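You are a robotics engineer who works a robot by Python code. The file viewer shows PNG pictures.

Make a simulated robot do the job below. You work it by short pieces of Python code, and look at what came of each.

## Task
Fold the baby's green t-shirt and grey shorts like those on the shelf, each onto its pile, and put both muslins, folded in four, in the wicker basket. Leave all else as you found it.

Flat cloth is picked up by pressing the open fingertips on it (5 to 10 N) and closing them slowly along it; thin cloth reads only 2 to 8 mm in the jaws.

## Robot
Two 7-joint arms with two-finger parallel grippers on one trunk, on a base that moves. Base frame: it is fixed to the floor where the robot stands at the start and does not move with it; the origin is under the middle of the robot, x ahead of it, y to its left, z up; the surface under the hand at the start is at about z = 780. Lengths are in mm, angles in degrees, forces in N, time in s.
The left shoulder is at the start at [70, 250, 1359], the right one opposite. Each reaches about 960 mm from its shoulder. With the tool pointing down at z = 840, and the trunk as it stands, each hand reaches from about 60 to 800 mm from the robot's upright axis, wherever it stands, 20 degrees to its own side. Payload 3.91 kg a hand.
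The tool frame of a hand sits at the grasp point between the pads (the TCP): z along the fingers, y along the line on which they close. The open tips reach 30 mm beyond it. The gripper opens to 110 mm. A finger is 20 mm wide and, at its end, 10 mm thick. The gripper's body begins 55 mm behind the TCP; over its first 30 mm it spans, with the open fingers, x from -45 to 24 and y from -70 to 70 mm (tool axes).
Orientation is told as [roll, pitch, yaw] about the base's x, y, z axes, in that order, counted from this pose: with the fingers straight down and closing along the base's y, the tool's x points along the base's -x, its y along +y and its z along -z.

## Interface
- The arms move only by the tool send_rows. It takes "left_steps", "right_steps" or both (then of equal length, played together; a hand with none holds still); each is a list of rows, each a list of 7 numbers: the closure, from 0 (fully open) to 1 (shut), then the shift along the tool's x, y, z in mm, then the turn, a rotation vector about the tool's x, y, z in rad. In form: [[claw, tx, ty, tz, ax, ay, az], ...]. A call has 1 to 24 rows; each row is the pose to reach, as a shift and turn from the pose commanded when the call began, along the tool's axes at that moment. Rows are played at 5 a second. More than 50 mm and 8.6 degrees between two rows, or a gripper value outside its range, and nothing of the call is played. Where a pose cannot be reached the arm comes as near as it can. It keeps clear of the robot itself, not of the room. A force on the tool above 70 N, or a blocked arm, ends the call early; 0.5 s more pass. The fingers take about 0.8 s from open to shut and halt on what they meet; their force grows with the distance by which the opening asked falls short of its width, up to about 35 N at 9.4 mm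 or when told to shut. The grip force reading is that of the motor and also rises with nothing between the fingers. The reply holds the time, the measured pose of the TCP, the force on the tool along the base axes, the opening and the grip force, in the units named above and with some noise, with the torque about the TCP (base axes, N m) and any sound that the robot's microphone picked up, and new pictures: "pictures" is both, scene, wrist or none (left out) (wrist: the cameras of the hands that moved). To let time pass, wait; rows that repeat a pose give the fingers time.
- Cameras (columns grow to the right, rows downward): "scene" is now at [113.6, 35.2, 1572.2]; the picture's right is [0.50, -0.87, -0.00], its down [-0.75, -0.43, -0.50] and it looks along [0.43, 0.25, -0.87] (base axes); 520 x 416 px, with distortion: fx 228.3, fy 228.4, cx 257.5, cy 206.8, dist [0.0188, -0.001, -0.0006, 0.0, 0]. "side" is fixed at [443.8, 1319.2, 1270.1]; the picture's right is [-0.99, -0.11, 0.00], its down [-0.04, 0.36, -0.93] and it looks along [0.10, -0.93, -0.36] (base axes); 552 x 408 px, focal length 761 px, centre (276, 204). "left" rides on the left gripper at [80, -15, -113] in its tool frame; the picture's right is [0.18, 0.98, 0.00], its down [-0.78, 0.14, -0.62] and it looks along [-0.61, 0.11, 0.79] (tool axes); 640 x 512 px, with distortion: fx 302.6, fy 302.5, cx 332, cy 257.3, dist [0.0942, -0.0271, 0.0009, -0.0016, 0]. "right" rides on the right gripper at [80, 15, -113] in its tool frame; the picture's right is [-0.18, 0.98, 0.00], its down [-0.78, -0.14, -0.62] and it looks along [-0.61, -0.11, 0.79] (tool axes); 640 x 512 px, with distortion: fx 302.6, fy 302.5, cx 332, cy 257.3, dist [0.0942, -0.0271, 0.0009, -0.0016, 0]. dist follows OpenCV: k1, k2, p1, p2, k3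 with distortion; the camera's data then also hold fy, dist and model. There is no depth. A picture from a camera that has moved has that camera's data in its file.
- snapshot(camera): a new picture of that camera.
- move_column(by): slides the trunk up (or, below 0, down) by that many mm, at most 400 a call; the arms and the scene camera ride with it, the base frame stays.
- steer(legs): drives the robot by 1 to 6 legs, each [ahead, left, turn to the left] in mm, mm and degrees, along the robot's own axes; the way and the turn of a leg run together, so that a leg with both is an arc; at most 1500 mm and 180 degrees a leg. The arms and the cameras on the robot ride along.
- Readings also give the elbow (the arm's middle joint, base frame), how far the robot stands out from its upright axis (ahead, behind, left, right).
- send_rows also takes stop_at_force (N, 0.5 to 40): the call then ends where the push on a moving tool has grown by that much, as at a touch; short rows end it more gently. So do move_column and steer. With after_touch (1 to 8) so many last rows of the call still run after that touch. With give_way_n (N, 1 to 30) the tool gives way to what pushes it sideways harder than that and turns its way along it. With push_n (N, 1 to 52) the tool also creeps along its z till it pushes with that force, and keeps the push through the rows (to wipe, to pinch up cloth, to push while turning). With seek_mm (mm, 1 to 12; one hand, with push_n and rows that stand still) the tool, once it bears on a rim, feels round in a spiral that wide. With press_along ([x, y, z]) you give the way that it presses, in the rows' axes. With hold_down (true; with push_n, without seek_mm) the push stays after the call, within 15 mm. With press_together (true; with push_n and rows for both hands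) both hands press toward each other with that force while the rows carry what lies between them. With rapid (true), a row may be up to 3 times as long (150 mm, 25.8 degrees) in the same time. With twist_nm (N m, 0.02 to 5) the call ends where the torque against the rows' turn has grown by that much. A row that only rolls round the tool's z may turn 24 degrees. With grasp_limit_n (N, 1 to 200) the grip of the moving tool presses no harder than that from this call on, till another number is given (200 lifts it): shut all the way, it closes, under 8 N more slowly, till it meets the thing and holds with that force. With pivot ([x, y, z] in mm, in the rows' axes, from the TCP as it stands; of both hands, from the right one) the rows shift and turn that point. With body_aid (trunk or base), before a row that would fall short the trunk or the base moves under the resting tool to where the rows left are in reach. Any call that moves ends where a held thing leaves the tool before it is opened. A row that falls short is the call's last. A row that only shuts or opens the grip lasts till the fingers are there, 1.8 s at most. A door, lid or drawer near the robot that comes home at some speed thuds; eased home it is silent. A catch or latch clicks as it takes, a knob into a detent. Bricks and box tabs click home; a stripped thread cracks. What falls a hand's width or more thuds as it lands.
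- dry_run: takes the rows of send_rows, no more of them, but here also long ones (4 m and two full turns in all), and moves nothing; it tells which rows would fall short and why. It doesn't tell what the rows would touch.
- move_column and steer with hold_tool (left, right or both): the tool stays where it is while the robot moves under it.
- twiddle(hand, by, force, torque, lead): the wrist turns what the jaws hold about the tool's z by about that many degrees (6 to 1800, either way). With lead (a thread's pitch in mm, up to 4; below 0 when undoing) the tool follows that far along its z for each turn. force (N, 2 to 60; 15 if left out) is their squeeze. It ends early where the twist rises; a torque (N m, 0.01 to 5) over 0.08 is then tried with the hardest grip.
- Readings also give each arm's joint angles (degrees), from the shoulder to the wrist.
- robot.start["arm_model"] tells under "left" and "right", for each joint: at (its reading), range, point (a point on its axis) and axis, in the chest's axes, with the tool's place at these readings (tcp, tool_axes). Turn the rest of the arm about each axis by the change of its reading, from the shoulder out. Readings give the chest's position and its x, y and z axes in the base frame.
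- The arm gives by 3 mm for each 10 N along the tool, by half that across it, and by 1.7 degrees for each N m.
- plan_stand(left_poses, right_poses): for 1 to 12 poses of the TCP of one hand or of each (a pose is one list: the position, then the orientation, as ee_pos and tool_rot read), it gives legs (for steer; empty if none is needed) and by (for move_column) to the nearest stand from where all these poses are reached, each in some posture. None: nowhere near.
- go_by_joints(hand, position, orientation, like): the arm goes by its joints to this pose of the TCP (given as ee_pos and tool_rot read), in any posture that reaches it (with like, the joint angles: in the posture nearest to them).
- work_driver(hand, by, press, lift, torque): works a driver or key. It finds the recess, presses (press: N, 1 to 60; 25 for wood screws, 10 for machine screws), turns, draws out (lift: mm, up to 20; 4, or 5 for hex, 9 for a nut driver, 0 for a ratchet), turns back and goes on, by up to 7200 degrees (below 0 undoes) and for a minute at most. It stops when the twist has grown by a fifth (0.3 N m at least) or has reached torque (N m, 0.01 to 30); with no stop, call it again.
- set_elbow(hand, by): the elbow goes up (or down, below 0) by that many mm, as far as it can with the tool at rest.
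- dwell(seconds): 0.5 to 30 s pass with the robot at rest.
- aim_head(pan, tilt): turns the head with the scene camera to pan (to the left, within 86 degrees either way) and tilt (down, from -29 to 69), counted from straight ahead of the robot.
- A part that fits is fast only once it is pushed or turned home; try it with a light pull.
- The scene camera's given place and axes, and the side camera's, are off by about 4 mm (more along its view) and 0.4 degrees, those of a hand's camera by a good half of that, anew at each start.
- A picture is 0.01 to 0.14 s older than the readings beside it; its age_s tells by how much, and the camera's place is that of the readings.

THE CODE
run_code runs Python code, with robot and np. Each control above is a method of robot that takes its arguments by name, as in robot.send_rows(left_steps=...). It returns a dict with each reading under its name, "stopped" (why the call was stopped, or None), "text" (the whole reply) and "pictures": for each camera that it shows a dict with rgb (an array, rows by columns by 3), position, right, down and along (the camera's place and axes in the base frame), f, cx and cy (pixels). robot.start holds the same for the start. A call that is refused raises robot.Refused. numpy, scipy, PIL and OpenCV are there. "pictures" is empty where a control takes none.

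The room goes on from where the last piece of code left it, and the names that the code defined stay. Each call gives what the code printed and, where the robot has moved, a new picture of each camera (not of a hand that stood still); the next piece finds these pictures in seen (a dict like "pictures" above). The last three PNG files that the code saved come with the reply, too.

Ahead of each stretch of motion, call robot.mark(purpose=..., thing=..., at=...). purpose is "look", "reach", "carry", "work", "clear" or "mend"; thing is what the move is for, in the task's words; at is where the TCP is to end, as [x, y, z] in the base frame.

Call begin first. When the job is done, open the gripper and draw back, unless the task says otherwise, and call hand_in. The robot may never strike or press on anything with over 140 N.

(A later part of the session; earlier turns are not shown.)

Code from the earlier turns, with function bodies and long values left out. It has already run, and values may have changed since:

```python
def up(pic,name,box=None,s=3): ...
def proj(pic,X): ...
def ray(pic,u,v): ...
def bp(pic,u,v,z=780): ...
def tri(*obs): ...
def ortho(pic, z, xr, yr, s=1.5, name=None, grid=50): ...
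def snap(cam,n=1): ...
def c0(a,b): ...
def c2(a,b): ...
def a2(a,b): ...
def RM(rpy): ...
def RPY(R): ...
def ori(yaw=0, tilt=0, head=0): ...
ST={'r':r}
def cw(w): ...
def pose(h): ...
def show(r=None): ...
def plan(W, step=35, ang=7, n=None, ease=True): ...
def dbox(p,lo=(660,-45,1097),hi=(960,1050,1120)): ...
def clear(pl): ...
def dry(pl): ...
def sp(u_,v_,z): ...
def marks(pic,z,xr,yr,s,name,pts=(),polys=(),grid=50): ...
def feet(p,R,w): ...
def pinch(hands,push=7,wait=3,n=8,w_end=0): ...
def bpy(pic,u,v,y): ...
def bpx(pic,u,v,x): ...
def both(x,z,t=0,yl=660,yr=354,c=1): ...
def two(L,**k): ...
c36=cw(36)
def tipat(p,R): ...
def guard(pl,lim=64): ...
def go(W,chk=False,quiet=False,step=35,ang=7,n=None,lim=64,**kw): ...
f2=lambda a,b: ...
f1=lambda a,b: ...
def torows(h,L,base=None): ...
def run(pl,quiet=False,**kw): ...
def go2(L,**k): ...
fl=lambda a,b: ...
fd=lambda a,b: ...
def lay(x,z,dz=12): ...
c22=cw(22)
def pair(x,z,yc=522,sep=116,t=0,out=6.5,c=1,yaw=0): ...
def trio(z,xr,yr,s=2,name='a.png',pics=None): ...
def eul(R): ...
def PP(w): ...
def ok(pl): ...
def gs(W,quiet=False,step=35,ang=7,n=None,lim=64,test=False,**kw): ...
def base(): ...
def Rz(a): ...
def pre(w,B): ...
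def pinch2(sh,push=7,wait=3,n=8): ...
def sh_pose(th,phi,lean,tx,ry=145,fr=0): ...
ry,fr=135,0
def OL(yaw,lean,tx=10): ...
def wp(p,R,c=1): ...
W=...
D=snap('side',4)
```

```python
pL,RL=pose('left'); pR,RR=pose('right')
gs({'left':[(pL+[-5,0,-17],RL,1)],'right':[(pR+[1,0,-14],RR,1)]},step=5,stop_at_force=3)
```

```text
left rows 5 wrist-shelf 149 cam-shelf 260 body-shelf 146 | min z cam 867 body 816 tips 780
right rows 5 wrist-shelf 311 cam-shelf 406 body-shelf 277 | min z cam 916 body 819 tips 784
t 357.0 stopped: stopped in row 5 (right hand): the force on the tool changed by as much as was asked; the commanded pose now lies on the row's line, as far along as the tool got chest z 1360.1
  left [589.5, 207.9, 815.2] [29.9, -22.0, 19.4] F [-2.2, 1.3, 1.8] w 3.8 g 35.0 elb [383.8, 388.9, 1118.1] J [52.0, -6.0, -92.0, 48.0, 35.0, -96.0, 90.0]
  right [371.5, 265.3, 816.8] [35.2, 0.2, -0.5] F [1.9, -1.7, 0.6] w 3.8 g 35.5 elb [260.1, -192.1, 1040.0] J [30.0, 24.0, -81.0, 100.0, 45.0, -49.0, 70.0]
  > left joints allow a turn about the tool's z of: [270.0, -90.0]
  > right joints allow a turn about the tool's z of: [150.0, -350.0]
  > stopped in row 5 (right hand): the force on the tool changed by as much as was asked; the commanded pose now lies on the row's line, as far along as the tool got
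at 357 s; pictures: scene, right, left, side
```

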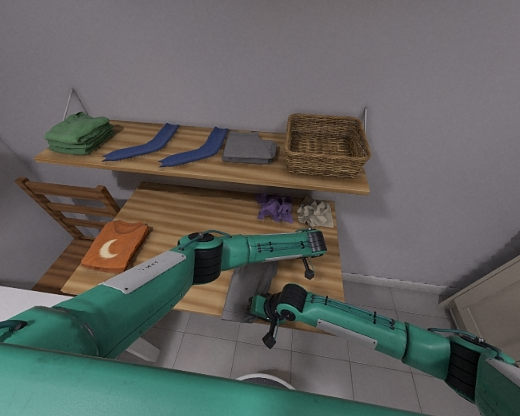

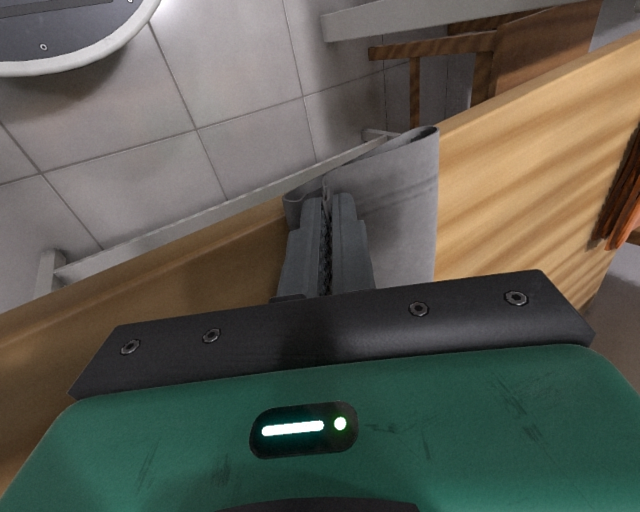

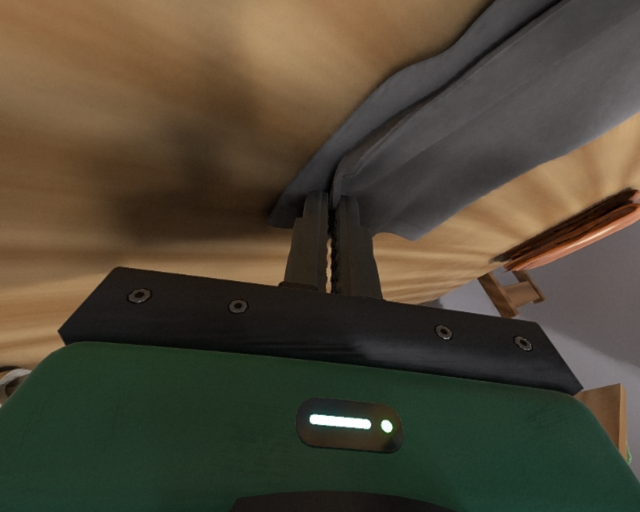

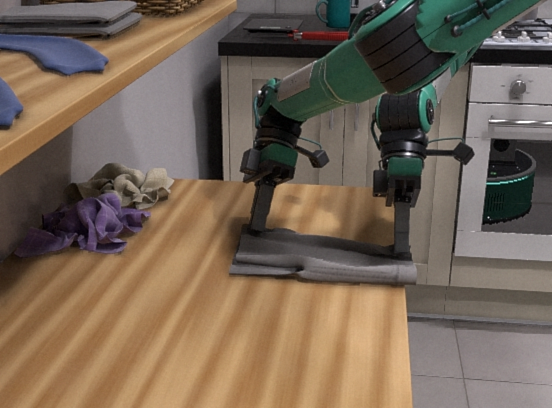

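```python
pL,RL=pose('left'); pR,RR=pose('right')
gs({'left':[(pL+[-19,0,-0.5],RL,1)],'right':[(pR+[-17,0,-0.5],RR,1)]},step=6,quiet=True)
pL,RL=pose('left'); pR,RR=pose('right')
robot.mark(purpose="clear",thing="grey shorts",at=[550,190,920])
c18=cw(18)
Wl=[(pL+[0,0,8],RL,1),(pL+[0,-2,14],RL,c18),(pL+[1,-4,14],RL,c18),(pL+[4,-32,20],RL,c18),wp([560,195,870],OL(10,18,10),c22),wp([510,260,930],OL(-15,0,14),cw(36))]
Wr=[(pR+[0,0,8],RR,1),(pR+[0,-2,13],RR,c18),(pR+[0,-4,13],RR,c18),(pR+[0,-32,19],RR,c18),wp([340,225,860],OL(10,20,5),c22),wp([320,190,900],OL(35,8,15),cw(36))]
gs({'left':Wl,'right':Wr},step=18,ang=7)
D=snap('side',4); up(D,'b.png',(120,120,552,408),2.5)
S,L_,R_=trio(790,(300,700),(120,470),s=1.7)
```

```text
left rows 5 wrist-shelf 163 cam-shelf 274 body-shelf 159 | min z cam 869 body 818 tips 782
right rows 5 wrist-shelf 317 cam-shelf 412 body-shelf 283 | min z cam 918 body 821 tips 786
left rows 14 wrist-shelf 137 cam-shelf 229 body-shelf 111 | min z cam 878 body 827 tips 791
right rows 14 wrist-shelf 324 cam-shelf 418 body-shelf 289 | min z cam 926 body 829 tips 794
t 361.8 stopped: None chest z 1360.7
  left [501.6, 261.3, 958.5] [3.6, -13.8, -15.3] F [0.3, 0.0, 0.0] w 35.7 g 0.0 elb [376.9, 624.0, 1163.9] J [57.0, 28.0, -86.0, 110.0, 44.0, -86.0, 67.0]
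  right [313.1, 187.3, 928.5] [-2.0, -16.5, 36.5] F [0.1, 0.4, -0.6] w 34.6 g 0.0 elb [323.1, -204.1, 1095.0] J [44.0, 26.0, -96.0, 128.0, 25.0, -90.0, 65.0]
  > left joints allow a turn about the tool's z of: [270.0, -160.0]
  > right joints allow a turn about the tool's z of: [180.0, -290.0]
at 362 s; pictures: scene, right, left, side, b.png, a.png
```

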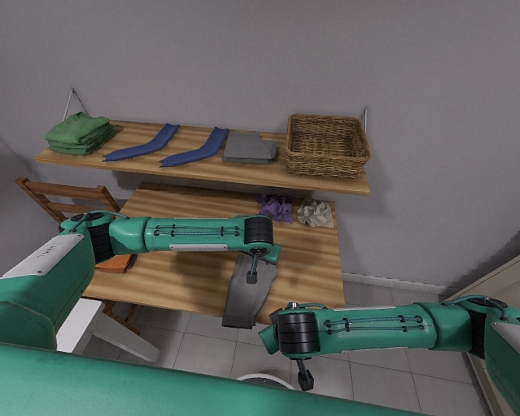

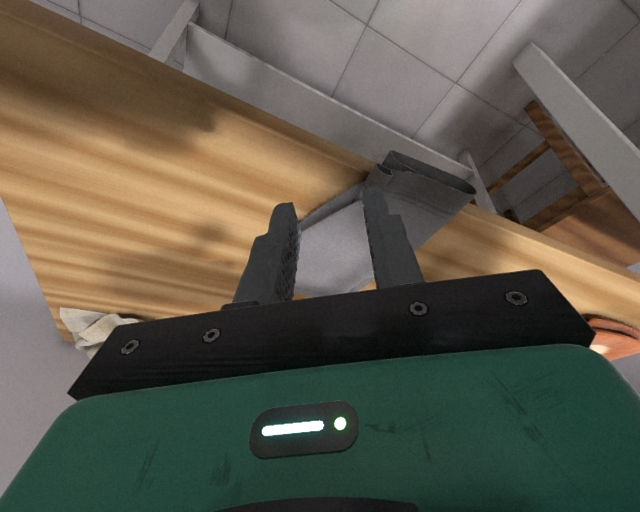

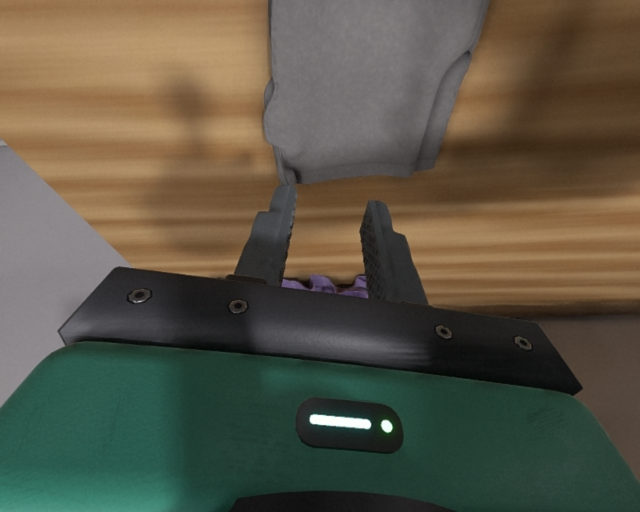

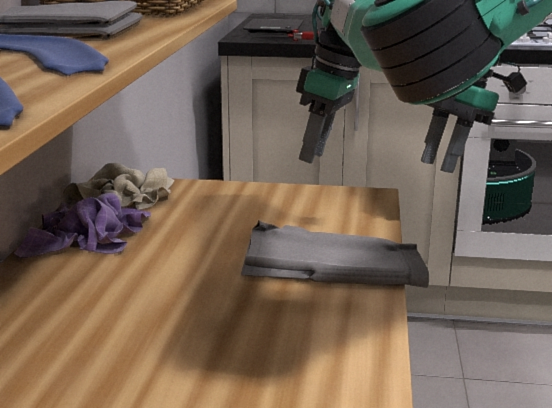

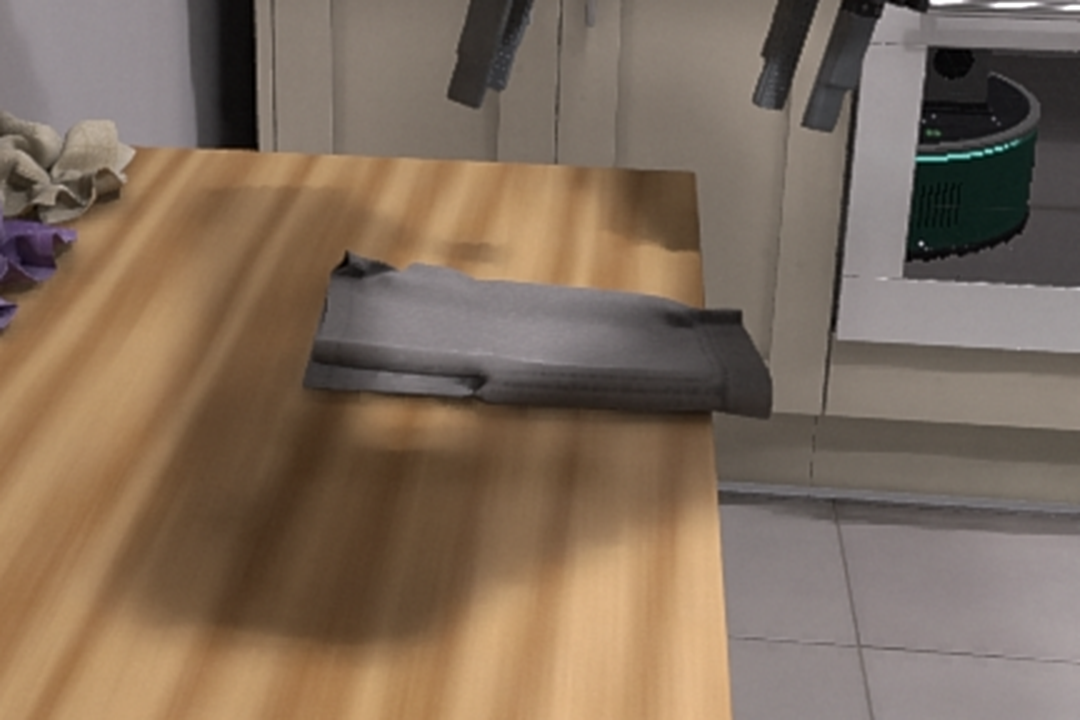

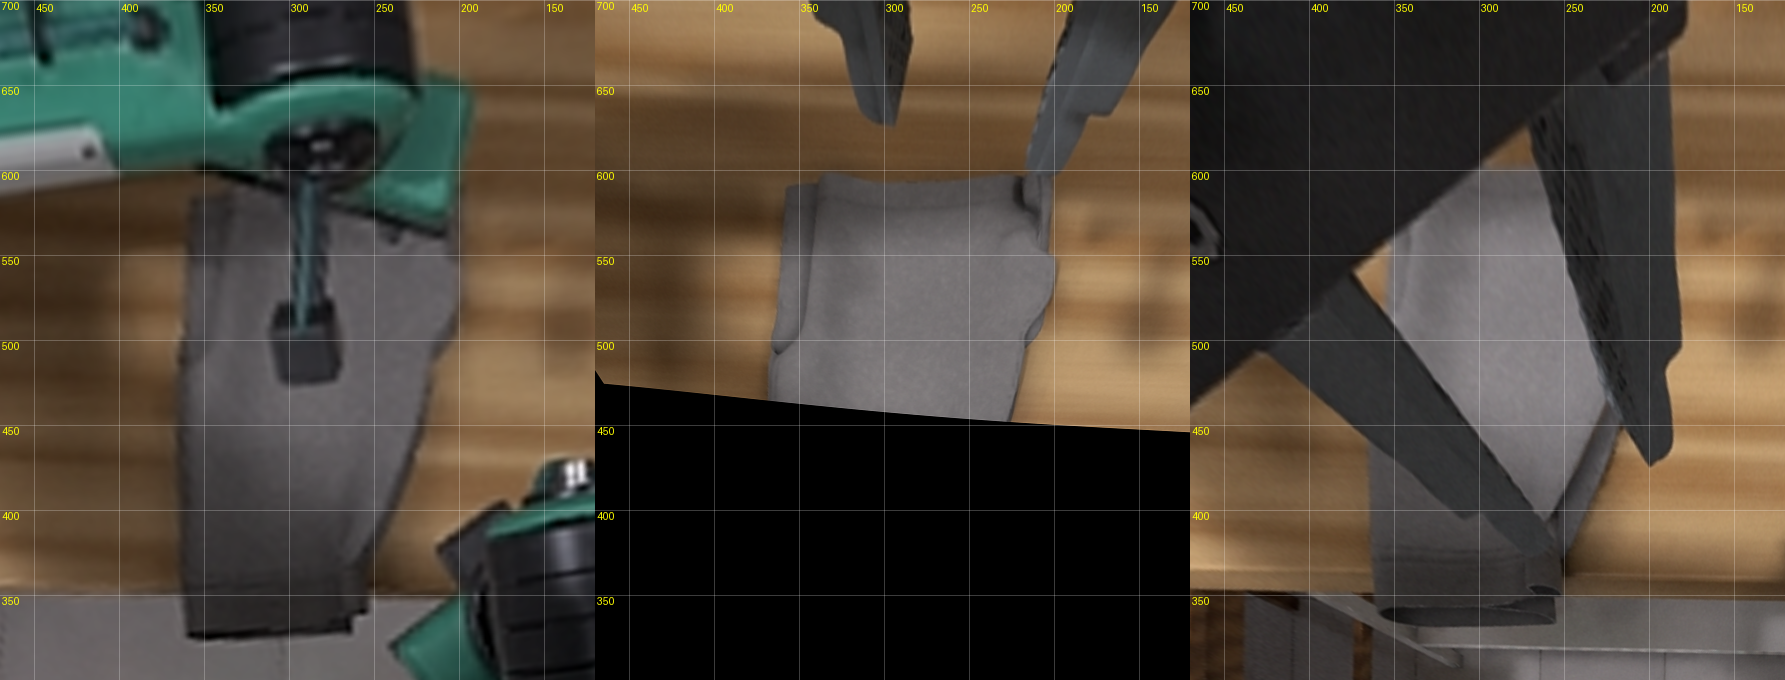

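```python
L_=snap('left',6); R_=snap('right',6); D=snap('side',6)
up(L_,'a.png',(240,90,380,210),7); up(R_,'b.png',(330,120,500,260),6); up(D,'c.png',(230,200,440,300),6)
```

```text
at 362 s; pictures: a.png, b.png, c.png
```

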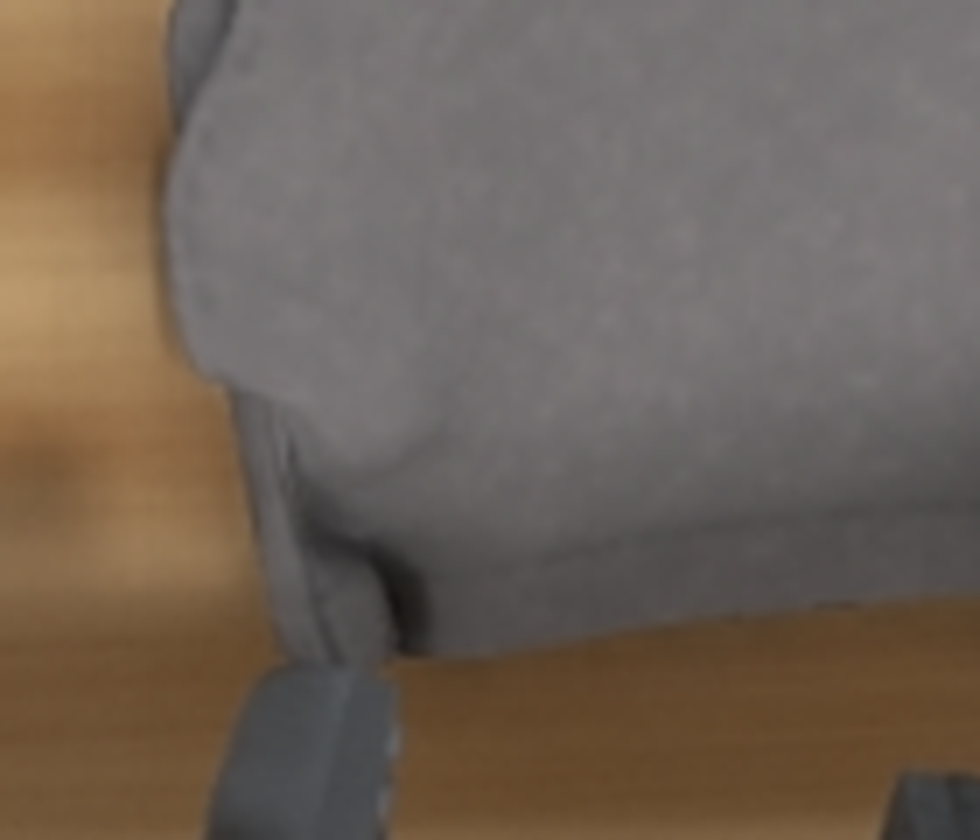

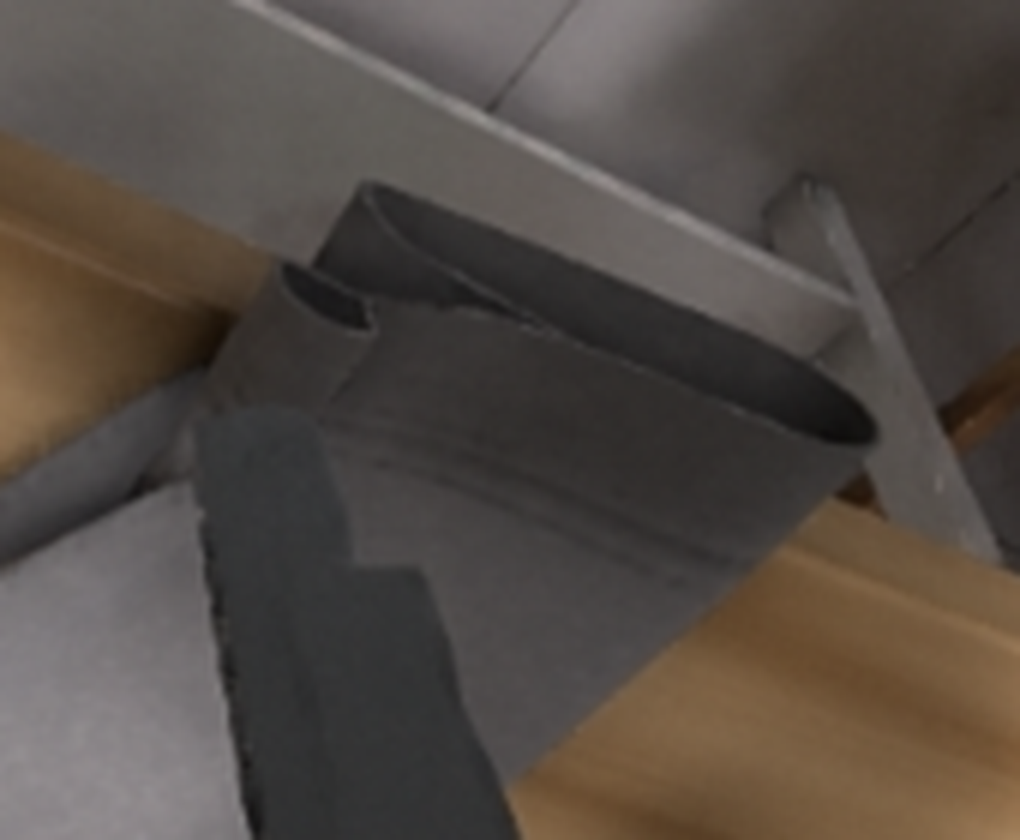

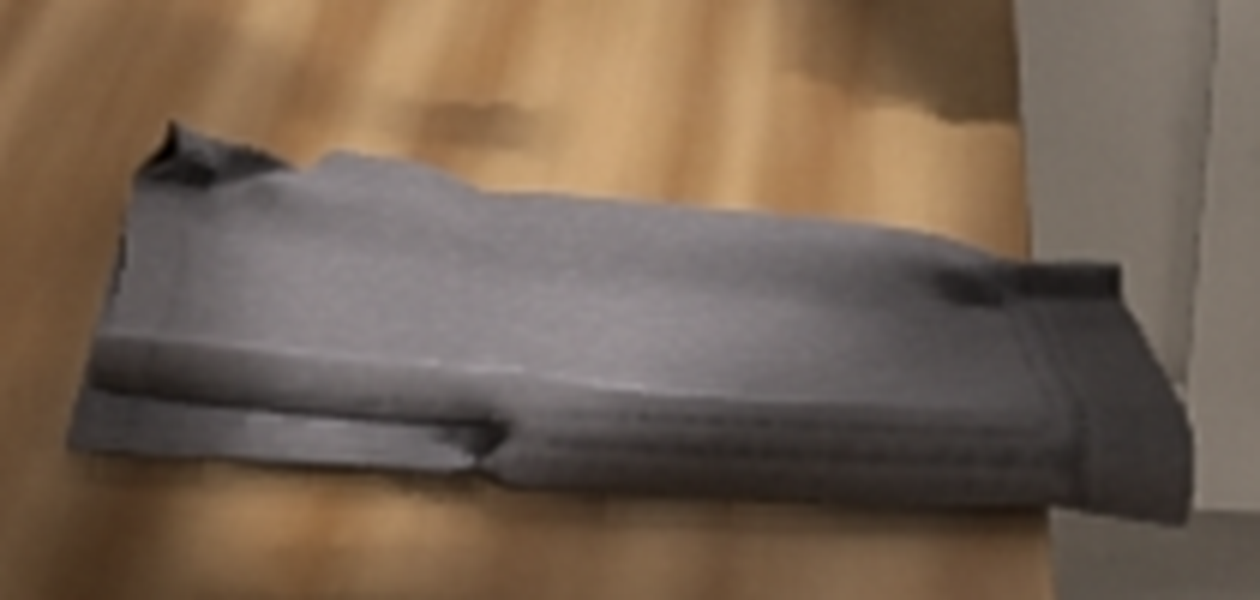

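```python
trio(783,(300,420),(220,420),s=3,pics=[S,L_,R_])
k=dict(sep=80,out=15); yc=310
c60=cw(60)
W=[(wp([400,345,925],ori(-60,28,-15),cw(50)),wp([305,225,885],ori(65,35,15),cw(50))),
   pair(305,850,yc=yc,t=65,c=c60,sep=96,out=15),pair(312,795,yc=yc,t=80,c=c60,**k),pair(366,788,yc=yc,t=80,c=c60,**k)]
pl=gs(W,test=True,step=26)
```

```text
left rows 20 wrist-shelf 219 cam-shelf 280 body-shelf 137 | min z cam 794 body 732 tips 748
right rows 20 wrist-shelf 401 cam-shelf 457 body-shelf 305 | min z cam 794 body 732 tips 748
ok
at 362 s; pictures: scene, side, a.png
```

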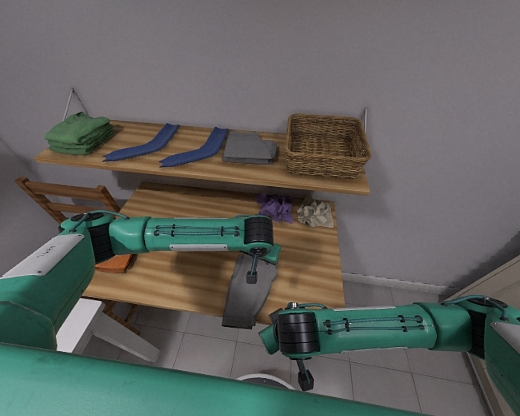

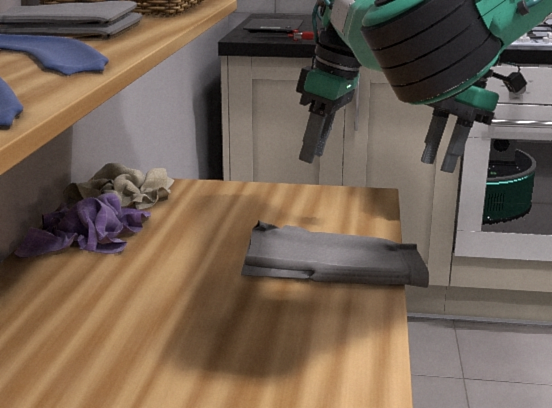

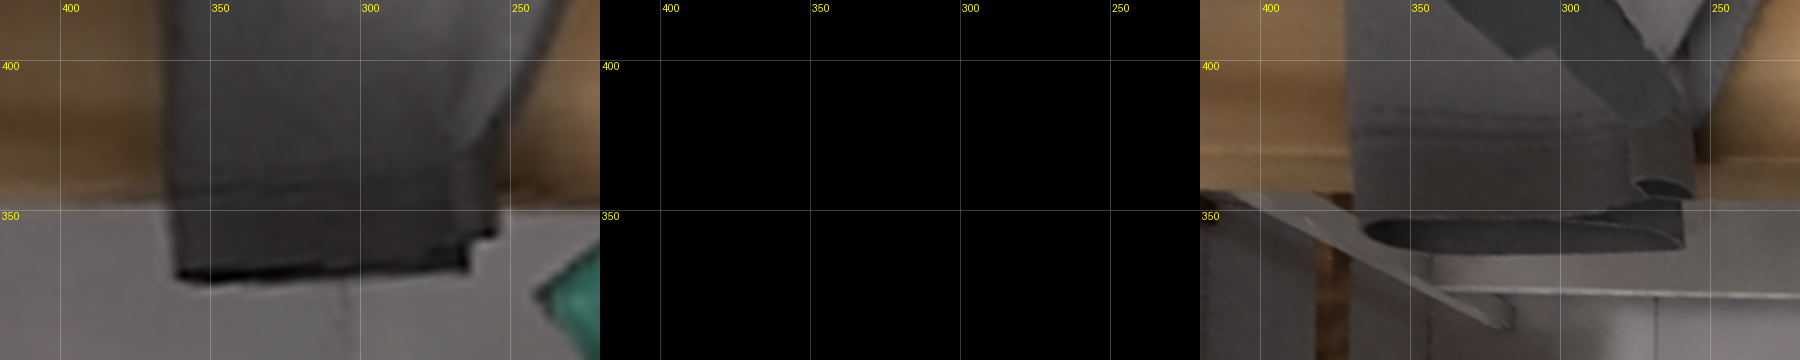

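```python
robot.mark(purpose="reach",thing="grey shorts",at=[337,359,793])
yc=312
W=[(wp([400,345,925],ori(-60,28,-15),cw(50)),wp([305,225,885],ori(65,35,15),cw(50))),
   pair(305,850,yc=yc,t=65,c=c60,sep=96,out=15),pair(312,795,yc=yc,t=80,c=c60,**k),pair(365,786,yc=yc,t=80,c=c60,**k)]
gs(W,step=26)
D=snap('side',4); up(D,'b.png',(300,180,520,340),5)
```

```text
left rows 20 wrist-shelf 219 cam-shelf 280 body-shelf 137 | min z cam 792 body 730 tips 746
right rows 20 wrist-shelf 401 cam-shelf 457 body-shelf 305 | min z cam 792 body 730 tips 746
t 367.0 stopped: None chest z 1359.6
  left [337.1, 359.9, 790.5] [80.1, -2.5, -104.9] F [0.0, 0.5, 0.1] w 60.9 g 0.0 elb [225.3, 680.0, 1066.1] J [29.0, 37.0, -119.0, 96.0, -70.0, -84.0, 40.0]
  right [336.4, 263.9, 790.5] [-80.2, -2.5, 104.6] F [-0.7, 0.8, -3.1] w 58.8 g 0.1 elb [249.0, -93.9, 1005.1] J [28.0, 10.0, -118.0, 83.0, -57.0, -89.0, 29.0]
  > left joints allow a turn about the tool's z of: [220.0, -130.0]
  > right joints allow a turn about the tool's z of: [150.0, -220.0]
at 367 s; pictures: scene, right, left, side, b.png
```

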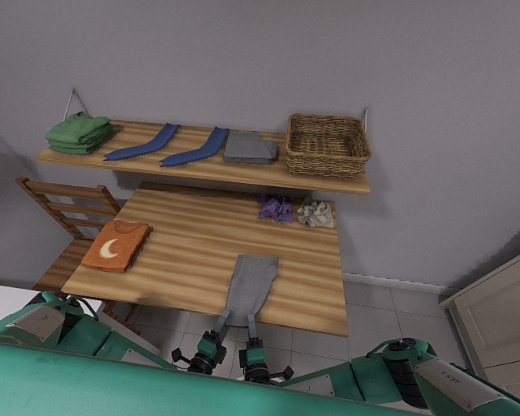

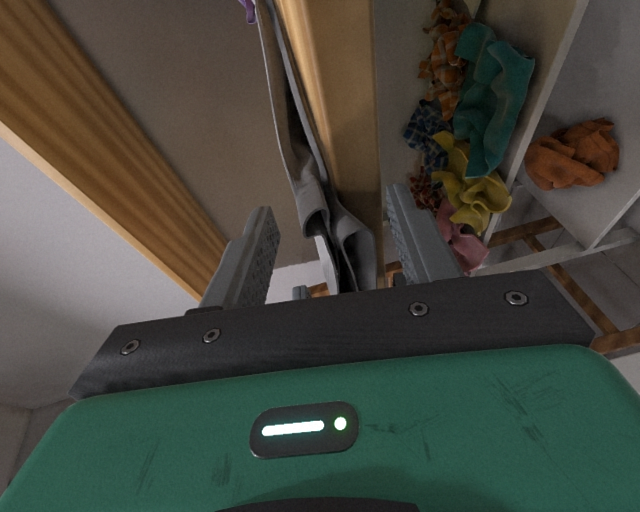

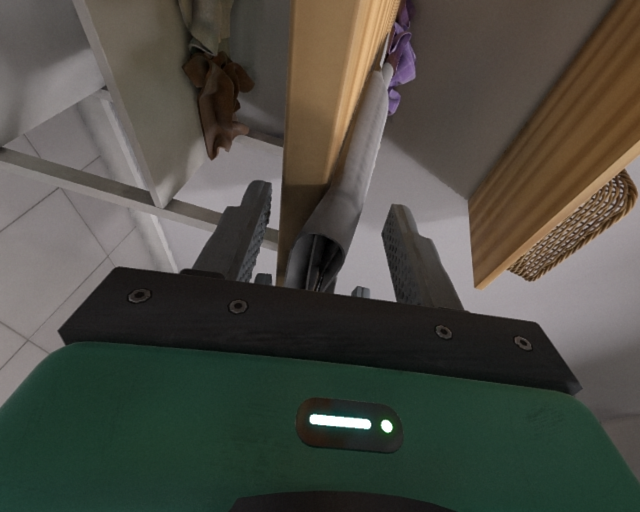

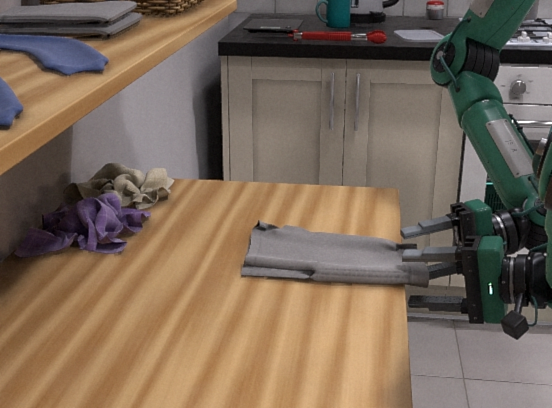

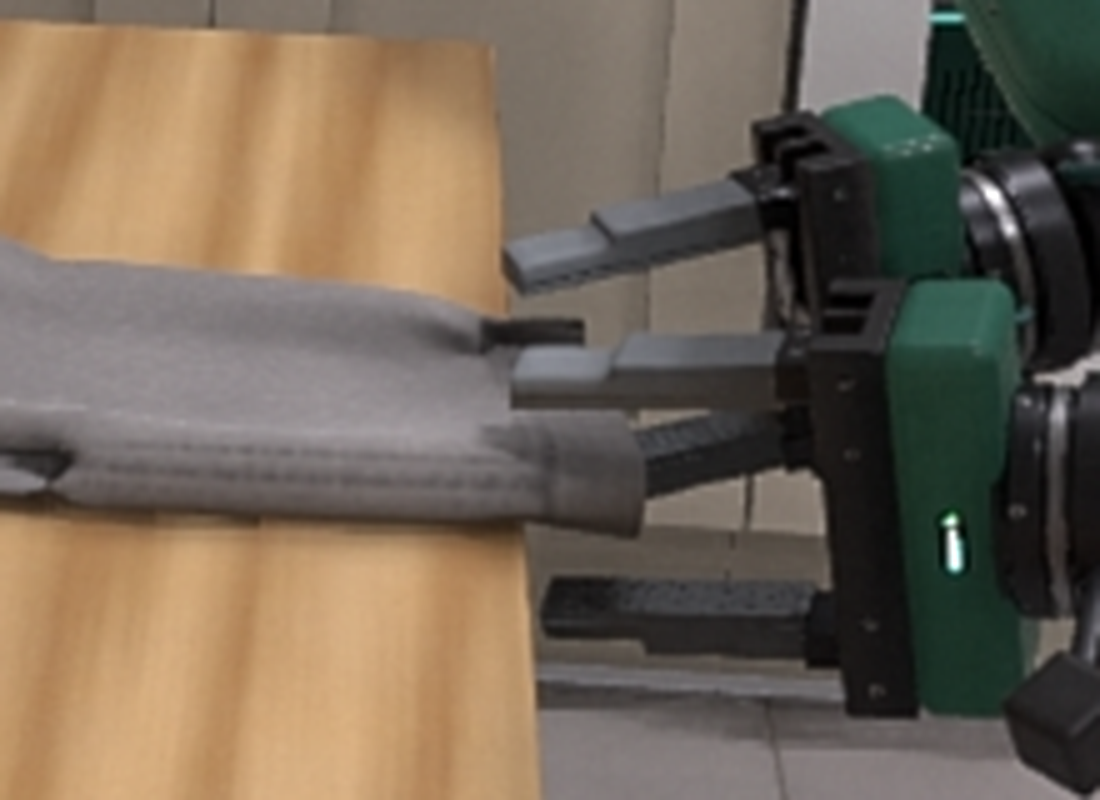

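```python
W=[pair(365.5,791,yc=yc,t=80,c=cw(46),**k),pair(366,799,yc=yc,t=80,c=cw(28),**k),pair(371,800,yc=yc,t=80,c=cw(16),**k),pair(372,799,yc=yc,t=80,c=1,**k),pair(372,799,yc=yc,t=80,c=1,**k)]
gs(W,n=10)
assert min(ST['r']['left_grip_width'],ST['r']['right_grip_width'])>2
robot.mark(purpose="work",thing="grey shorts",at=[295,360,945])
W=[pair(352,835,yc=yc,t=68,**k),pair(322,880,yc=yc,t=45,**k),pair(312,915,yc=yc,t=22,**k)]
gs(W,step=20,ang=6)
D=snap('side',4); up(D,'b.png',(200,100,520,340),3.5)
S,L_,R_=trio(787,(280,620),(150,450),s=2)
```

```text
left rows 10 wrist-shelf 562 cam-shelf 500 body-shelf 412 | min z cam 793 body 731 tips 749
right rows 10 wrist-shelf 562 cam-shelf 500 body-shelf 412 | min z cam 793 body 731 tips 749
t 374.3 stopped: None chest z 1359.7
  left [343.5, 359.7, 804.2] [80.3, -2.7, -104.7] F [0.1, -1.3, -0.1] w 5.9 g 6.7 elb [231.0, 685.1, 1072.9] J [30.0, 38.0, -119.0, 99.0, -69.0, -84.0, 39.0]
  right [343.1, 263.9, 804.0] [-80.6, -2.2, 105.1] F [-0.4, 1.8, -3.3] w 6.3 g 14.7 elb [255.0, -100.0, 1009.0] J [29.0, 10.0, -117.0, 86.0, -57.0, -89.0, 28.0]
  > left joints allow a turn about the tool's z of: [220.0, -130.0]
  > right joints allow a turn about the tool's z of: [150.0, -220.0]
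left rows 11 wrist-shelf 428 cam-shelf 413 body-shelf 323 | min z cam 819 body 756 tips 797
right rows 11 wrist-shelf 428 cam-shelf 413 body-shelf 323 | min z cam 818 body 756 tips 797
t 377.2 stopped: None chest z 1359.9
  left [300.4, 359.3, 942.5] [22.9, -14.0, -95.7] F [0.8, -2.9, -0.4] w 5.9 g 6.1 elb [272.9, 765.0, 1204.2] J [54.0, 53.0, -113.0, 141.0, 9.0, -68.0, 14.0]
  right [301.8, 264.5, 942.2] [-22.8, -14.4, 95.7] F [-0.2, 3.1, -0.9] w 6.3 g 14.6 elb [290.0, -145.9, 1040.9] J [35.0, 17.0, -92.0, 125.0, 11.0, -92.0, 5.0]
  > left joints allow a turn about the tool's z of: [210.0, -260.0]
  > right joints allow a turn about the tool's z of: [180.0, -220.0]
at 377 s; pictures: scene, right, left, side, b.png, a.png
```

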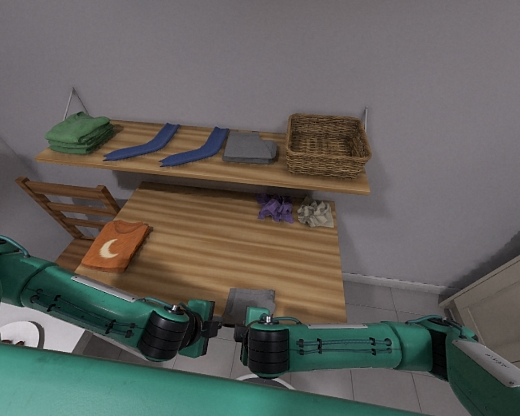

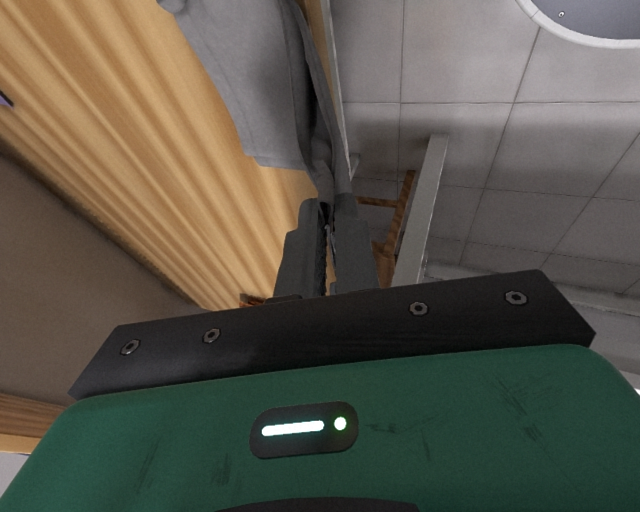

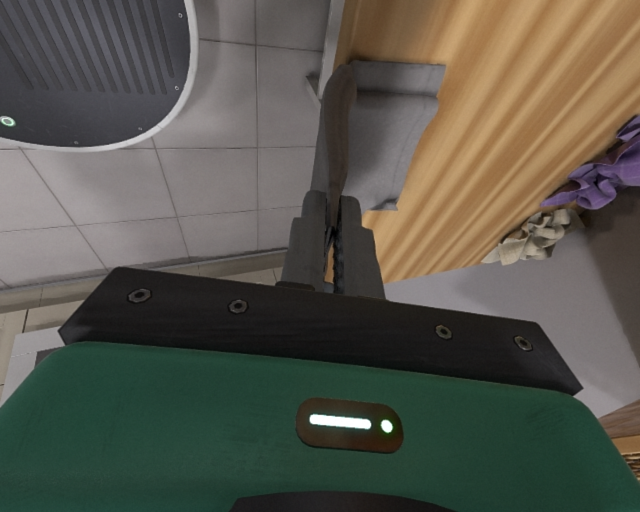

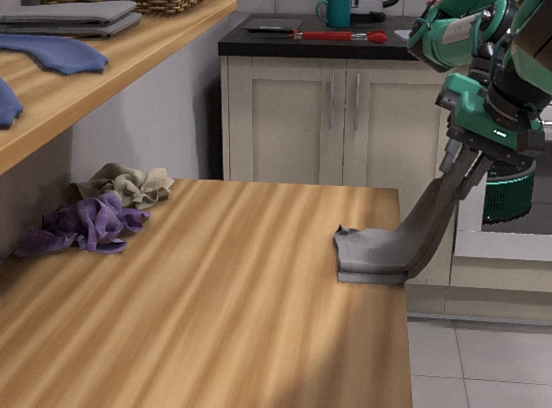

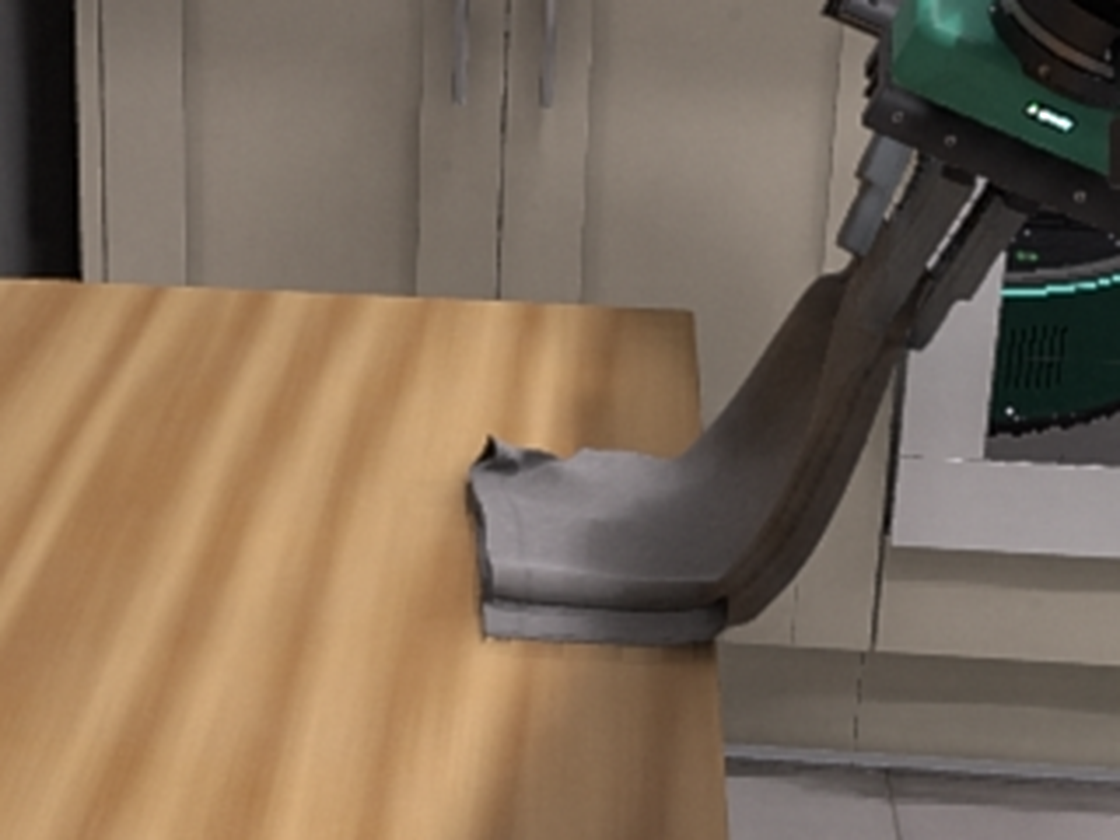

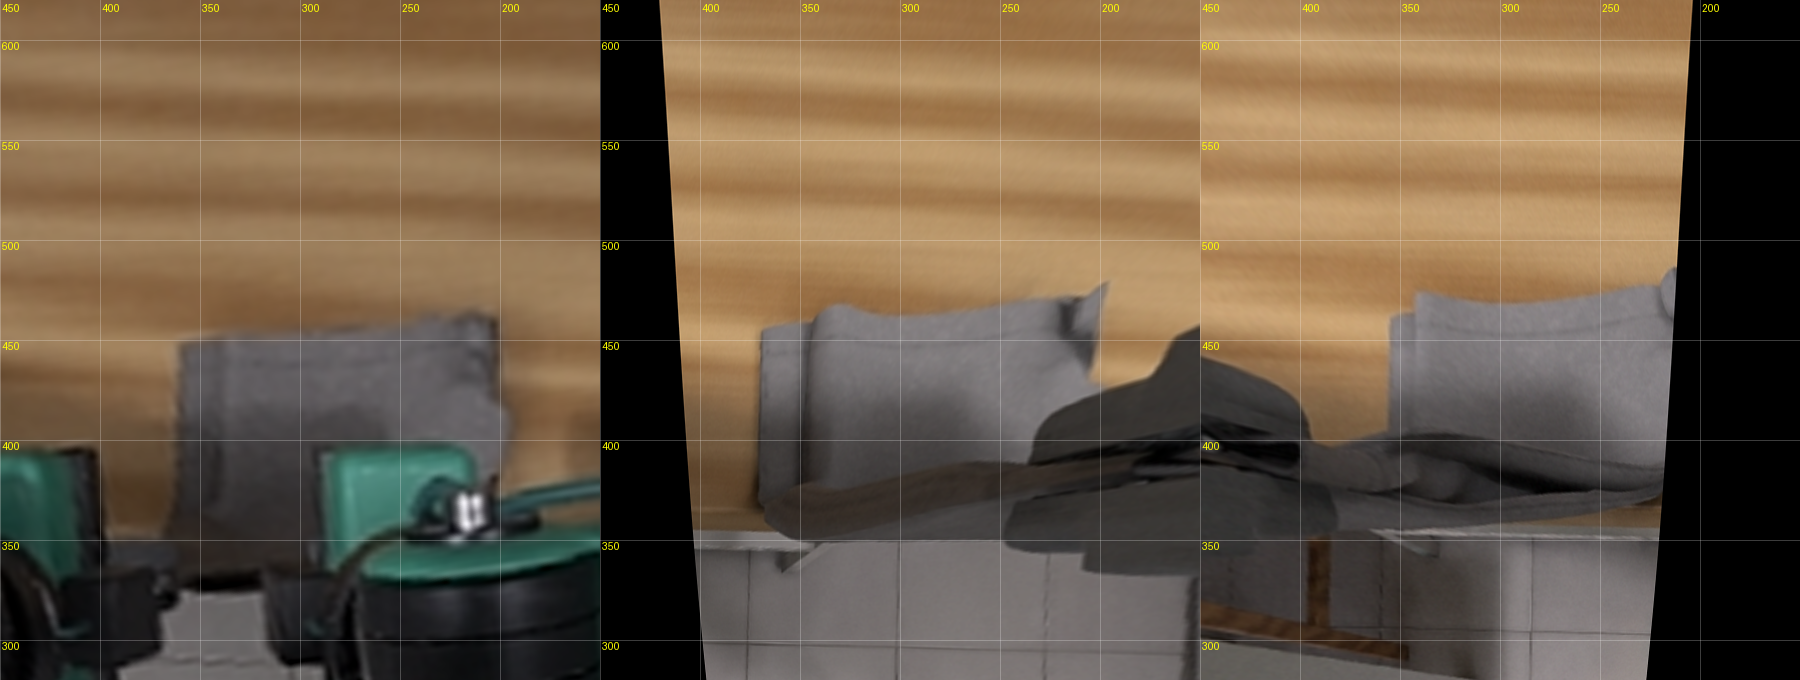

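```python
robot.mark(purpose="work",thing="grey shorts",at=[465,358,832])
k=dict(sep=77,out=15)
W=[pair(300,917,yc=yc,t=16,**k),pair(350,914,yc=yc,t=-4,**k),pair(410,880,yc=yc,t=-24,**k),pair(441,832,yc=yc,t=-36,**k),pair(447,809,yc=yc,t=-40,**k)]
gs(W,step=20,ang=6)
D=snap('side',4); up(D,'b.png',(200,100,520,340),3.5)
S,L_,R_=trio(790,(280,620),(150,450),s=2)
```

```text
left rows 14 wrist-shelf 132 cam-shelf 226 body-shelf 160 | min z cam 909 body 822 tips 801
right rows 14 wrist-shelf 132 cam-shelf 226 body-shelf 160 | min z cam 909 body 822 tips 801
t 380.4 stopped: None chest z 1360.2
  left [465.4, 358.0, 830.6] [-41.1, -11.5, -80.3] F [0.2, -0.2, -0.4] w 5.9 g 6.2 elb [381.1, 637.9, 1183.0] J [61.0, 30.0, -104.0, 74.0, 113.0, -74.0, -50.0]
  right [464.5, 264.2, 829.9] [41.3, -11.2, 80.2] F [0.3, -0.6, -0.1] w 6.3 g 14.1 elb [339.1, -52.2, 1063.1] J [41.0, 4.0, -67.0, 59.0, 79.0, -93.0, -38.0]
  > left joints allow a turn about the tool's z of: [120.0, -240.0]
  > right joints allow a turn about the tool's z of: [210.0, -130.0]
at 381 s; pictures: scene, right, left, side, b.png, a.png
```

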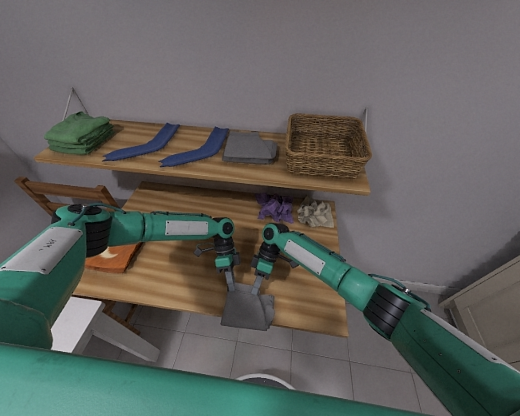

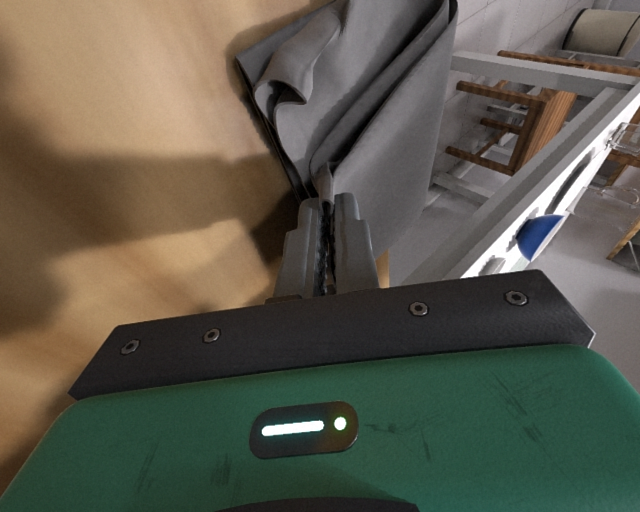

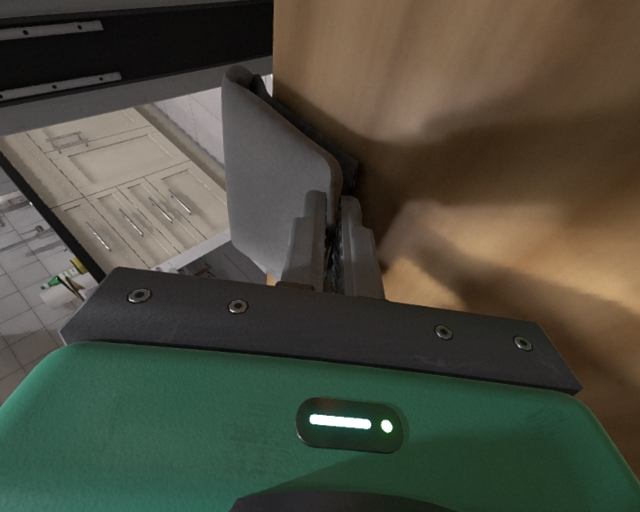

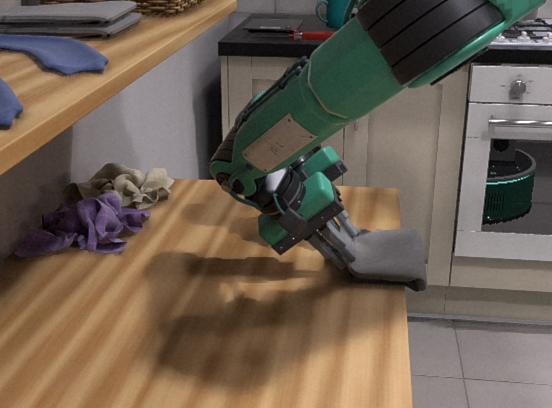

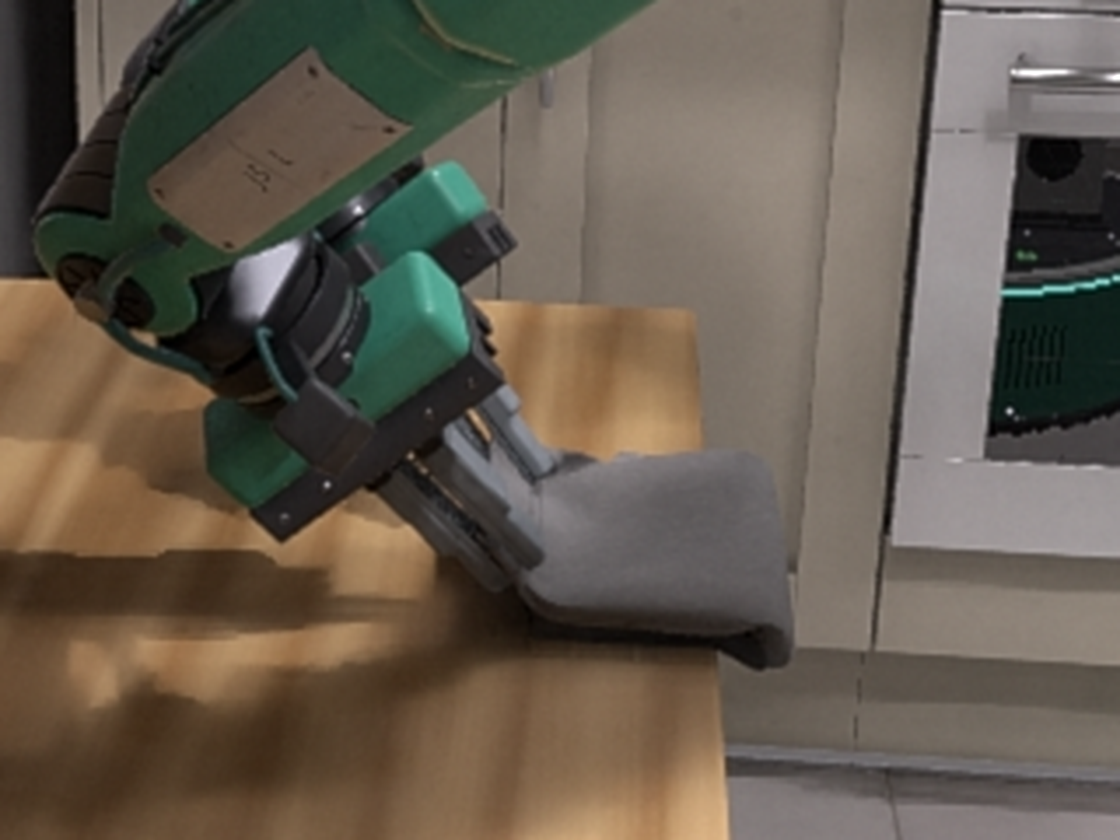

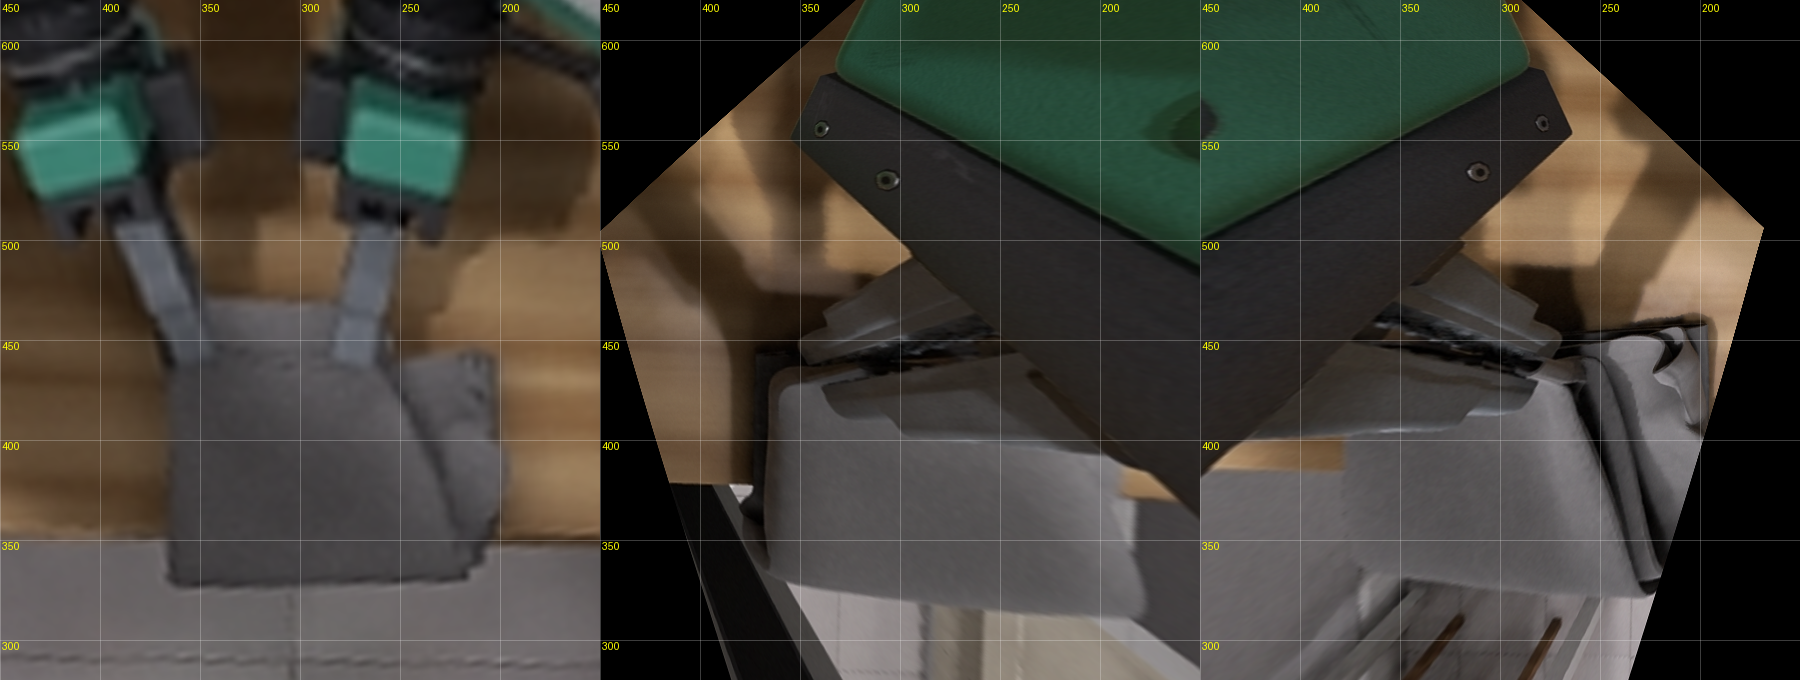

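```python
robot.mark(purpose="clear",thing="grey shorts",at=[440,365,945])
W=[pair(450,809,yc=yc,t=-40,c=c18,**k),pair(453,809,yc=yc,t=-40,c=c18,**k),pair(486,816,yc=yc,t=-35,c=c18,**k),pair(497,848,yc=yc,t=-20,c=c22,sep=86,out=15),pair(450,915,yc=yc-10,t=12,c=c36,sep=110,out=13)]
gs(W,step=20,ang=6)
D=snap('side',4); up(D,'b.png',(200,100,520,340),3.5)
S,L_,R_=trio(797,(280,560),(150,450),s=2)
ortho(snap('scene',8),1146,(660,960),(200,500),3,'c.png');
```

```text
left rows 12 wrist-shelf 102 cam-shelf 190 body-shelf 109 | min z cam 908 body 822 tips 796
right rows 12 wrist-shelf 102 cam-shelf 190 body-shelf 109 | min z cam 908 body 822 tips 796
t 383.4 stopped: None chest z 1360.3
  left [444.4, 364.1, 943.3] [12.6, -12.5, -92.8] F [0.6, 0.0, 0.2] w 34.9 g 0.0 elb [338.0, 740.8, 1269.9] J [73.0, 48.0, -112.0, 122.0, 47.0, -55.0, -3.0]
  right [445.1, 241.1, 943.8] [-12.4, -12.4, 92.5] F [0.0, 0.6, -0.4] w 34.2 g 0.2 elb [334.8, -163.8, 1085.0] J [43.0, 20.0, -78.0, 110.0, 37.0, -84.0, -10.0]
  > left joints allow a turn about the tool's z of: [190.0, -260.0]
  > right joints allow a turn about the tool's z of: [180.0, -220.0]
at 383 s; pictures: scene, right, left, side, b.png, a.png, c.png
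```

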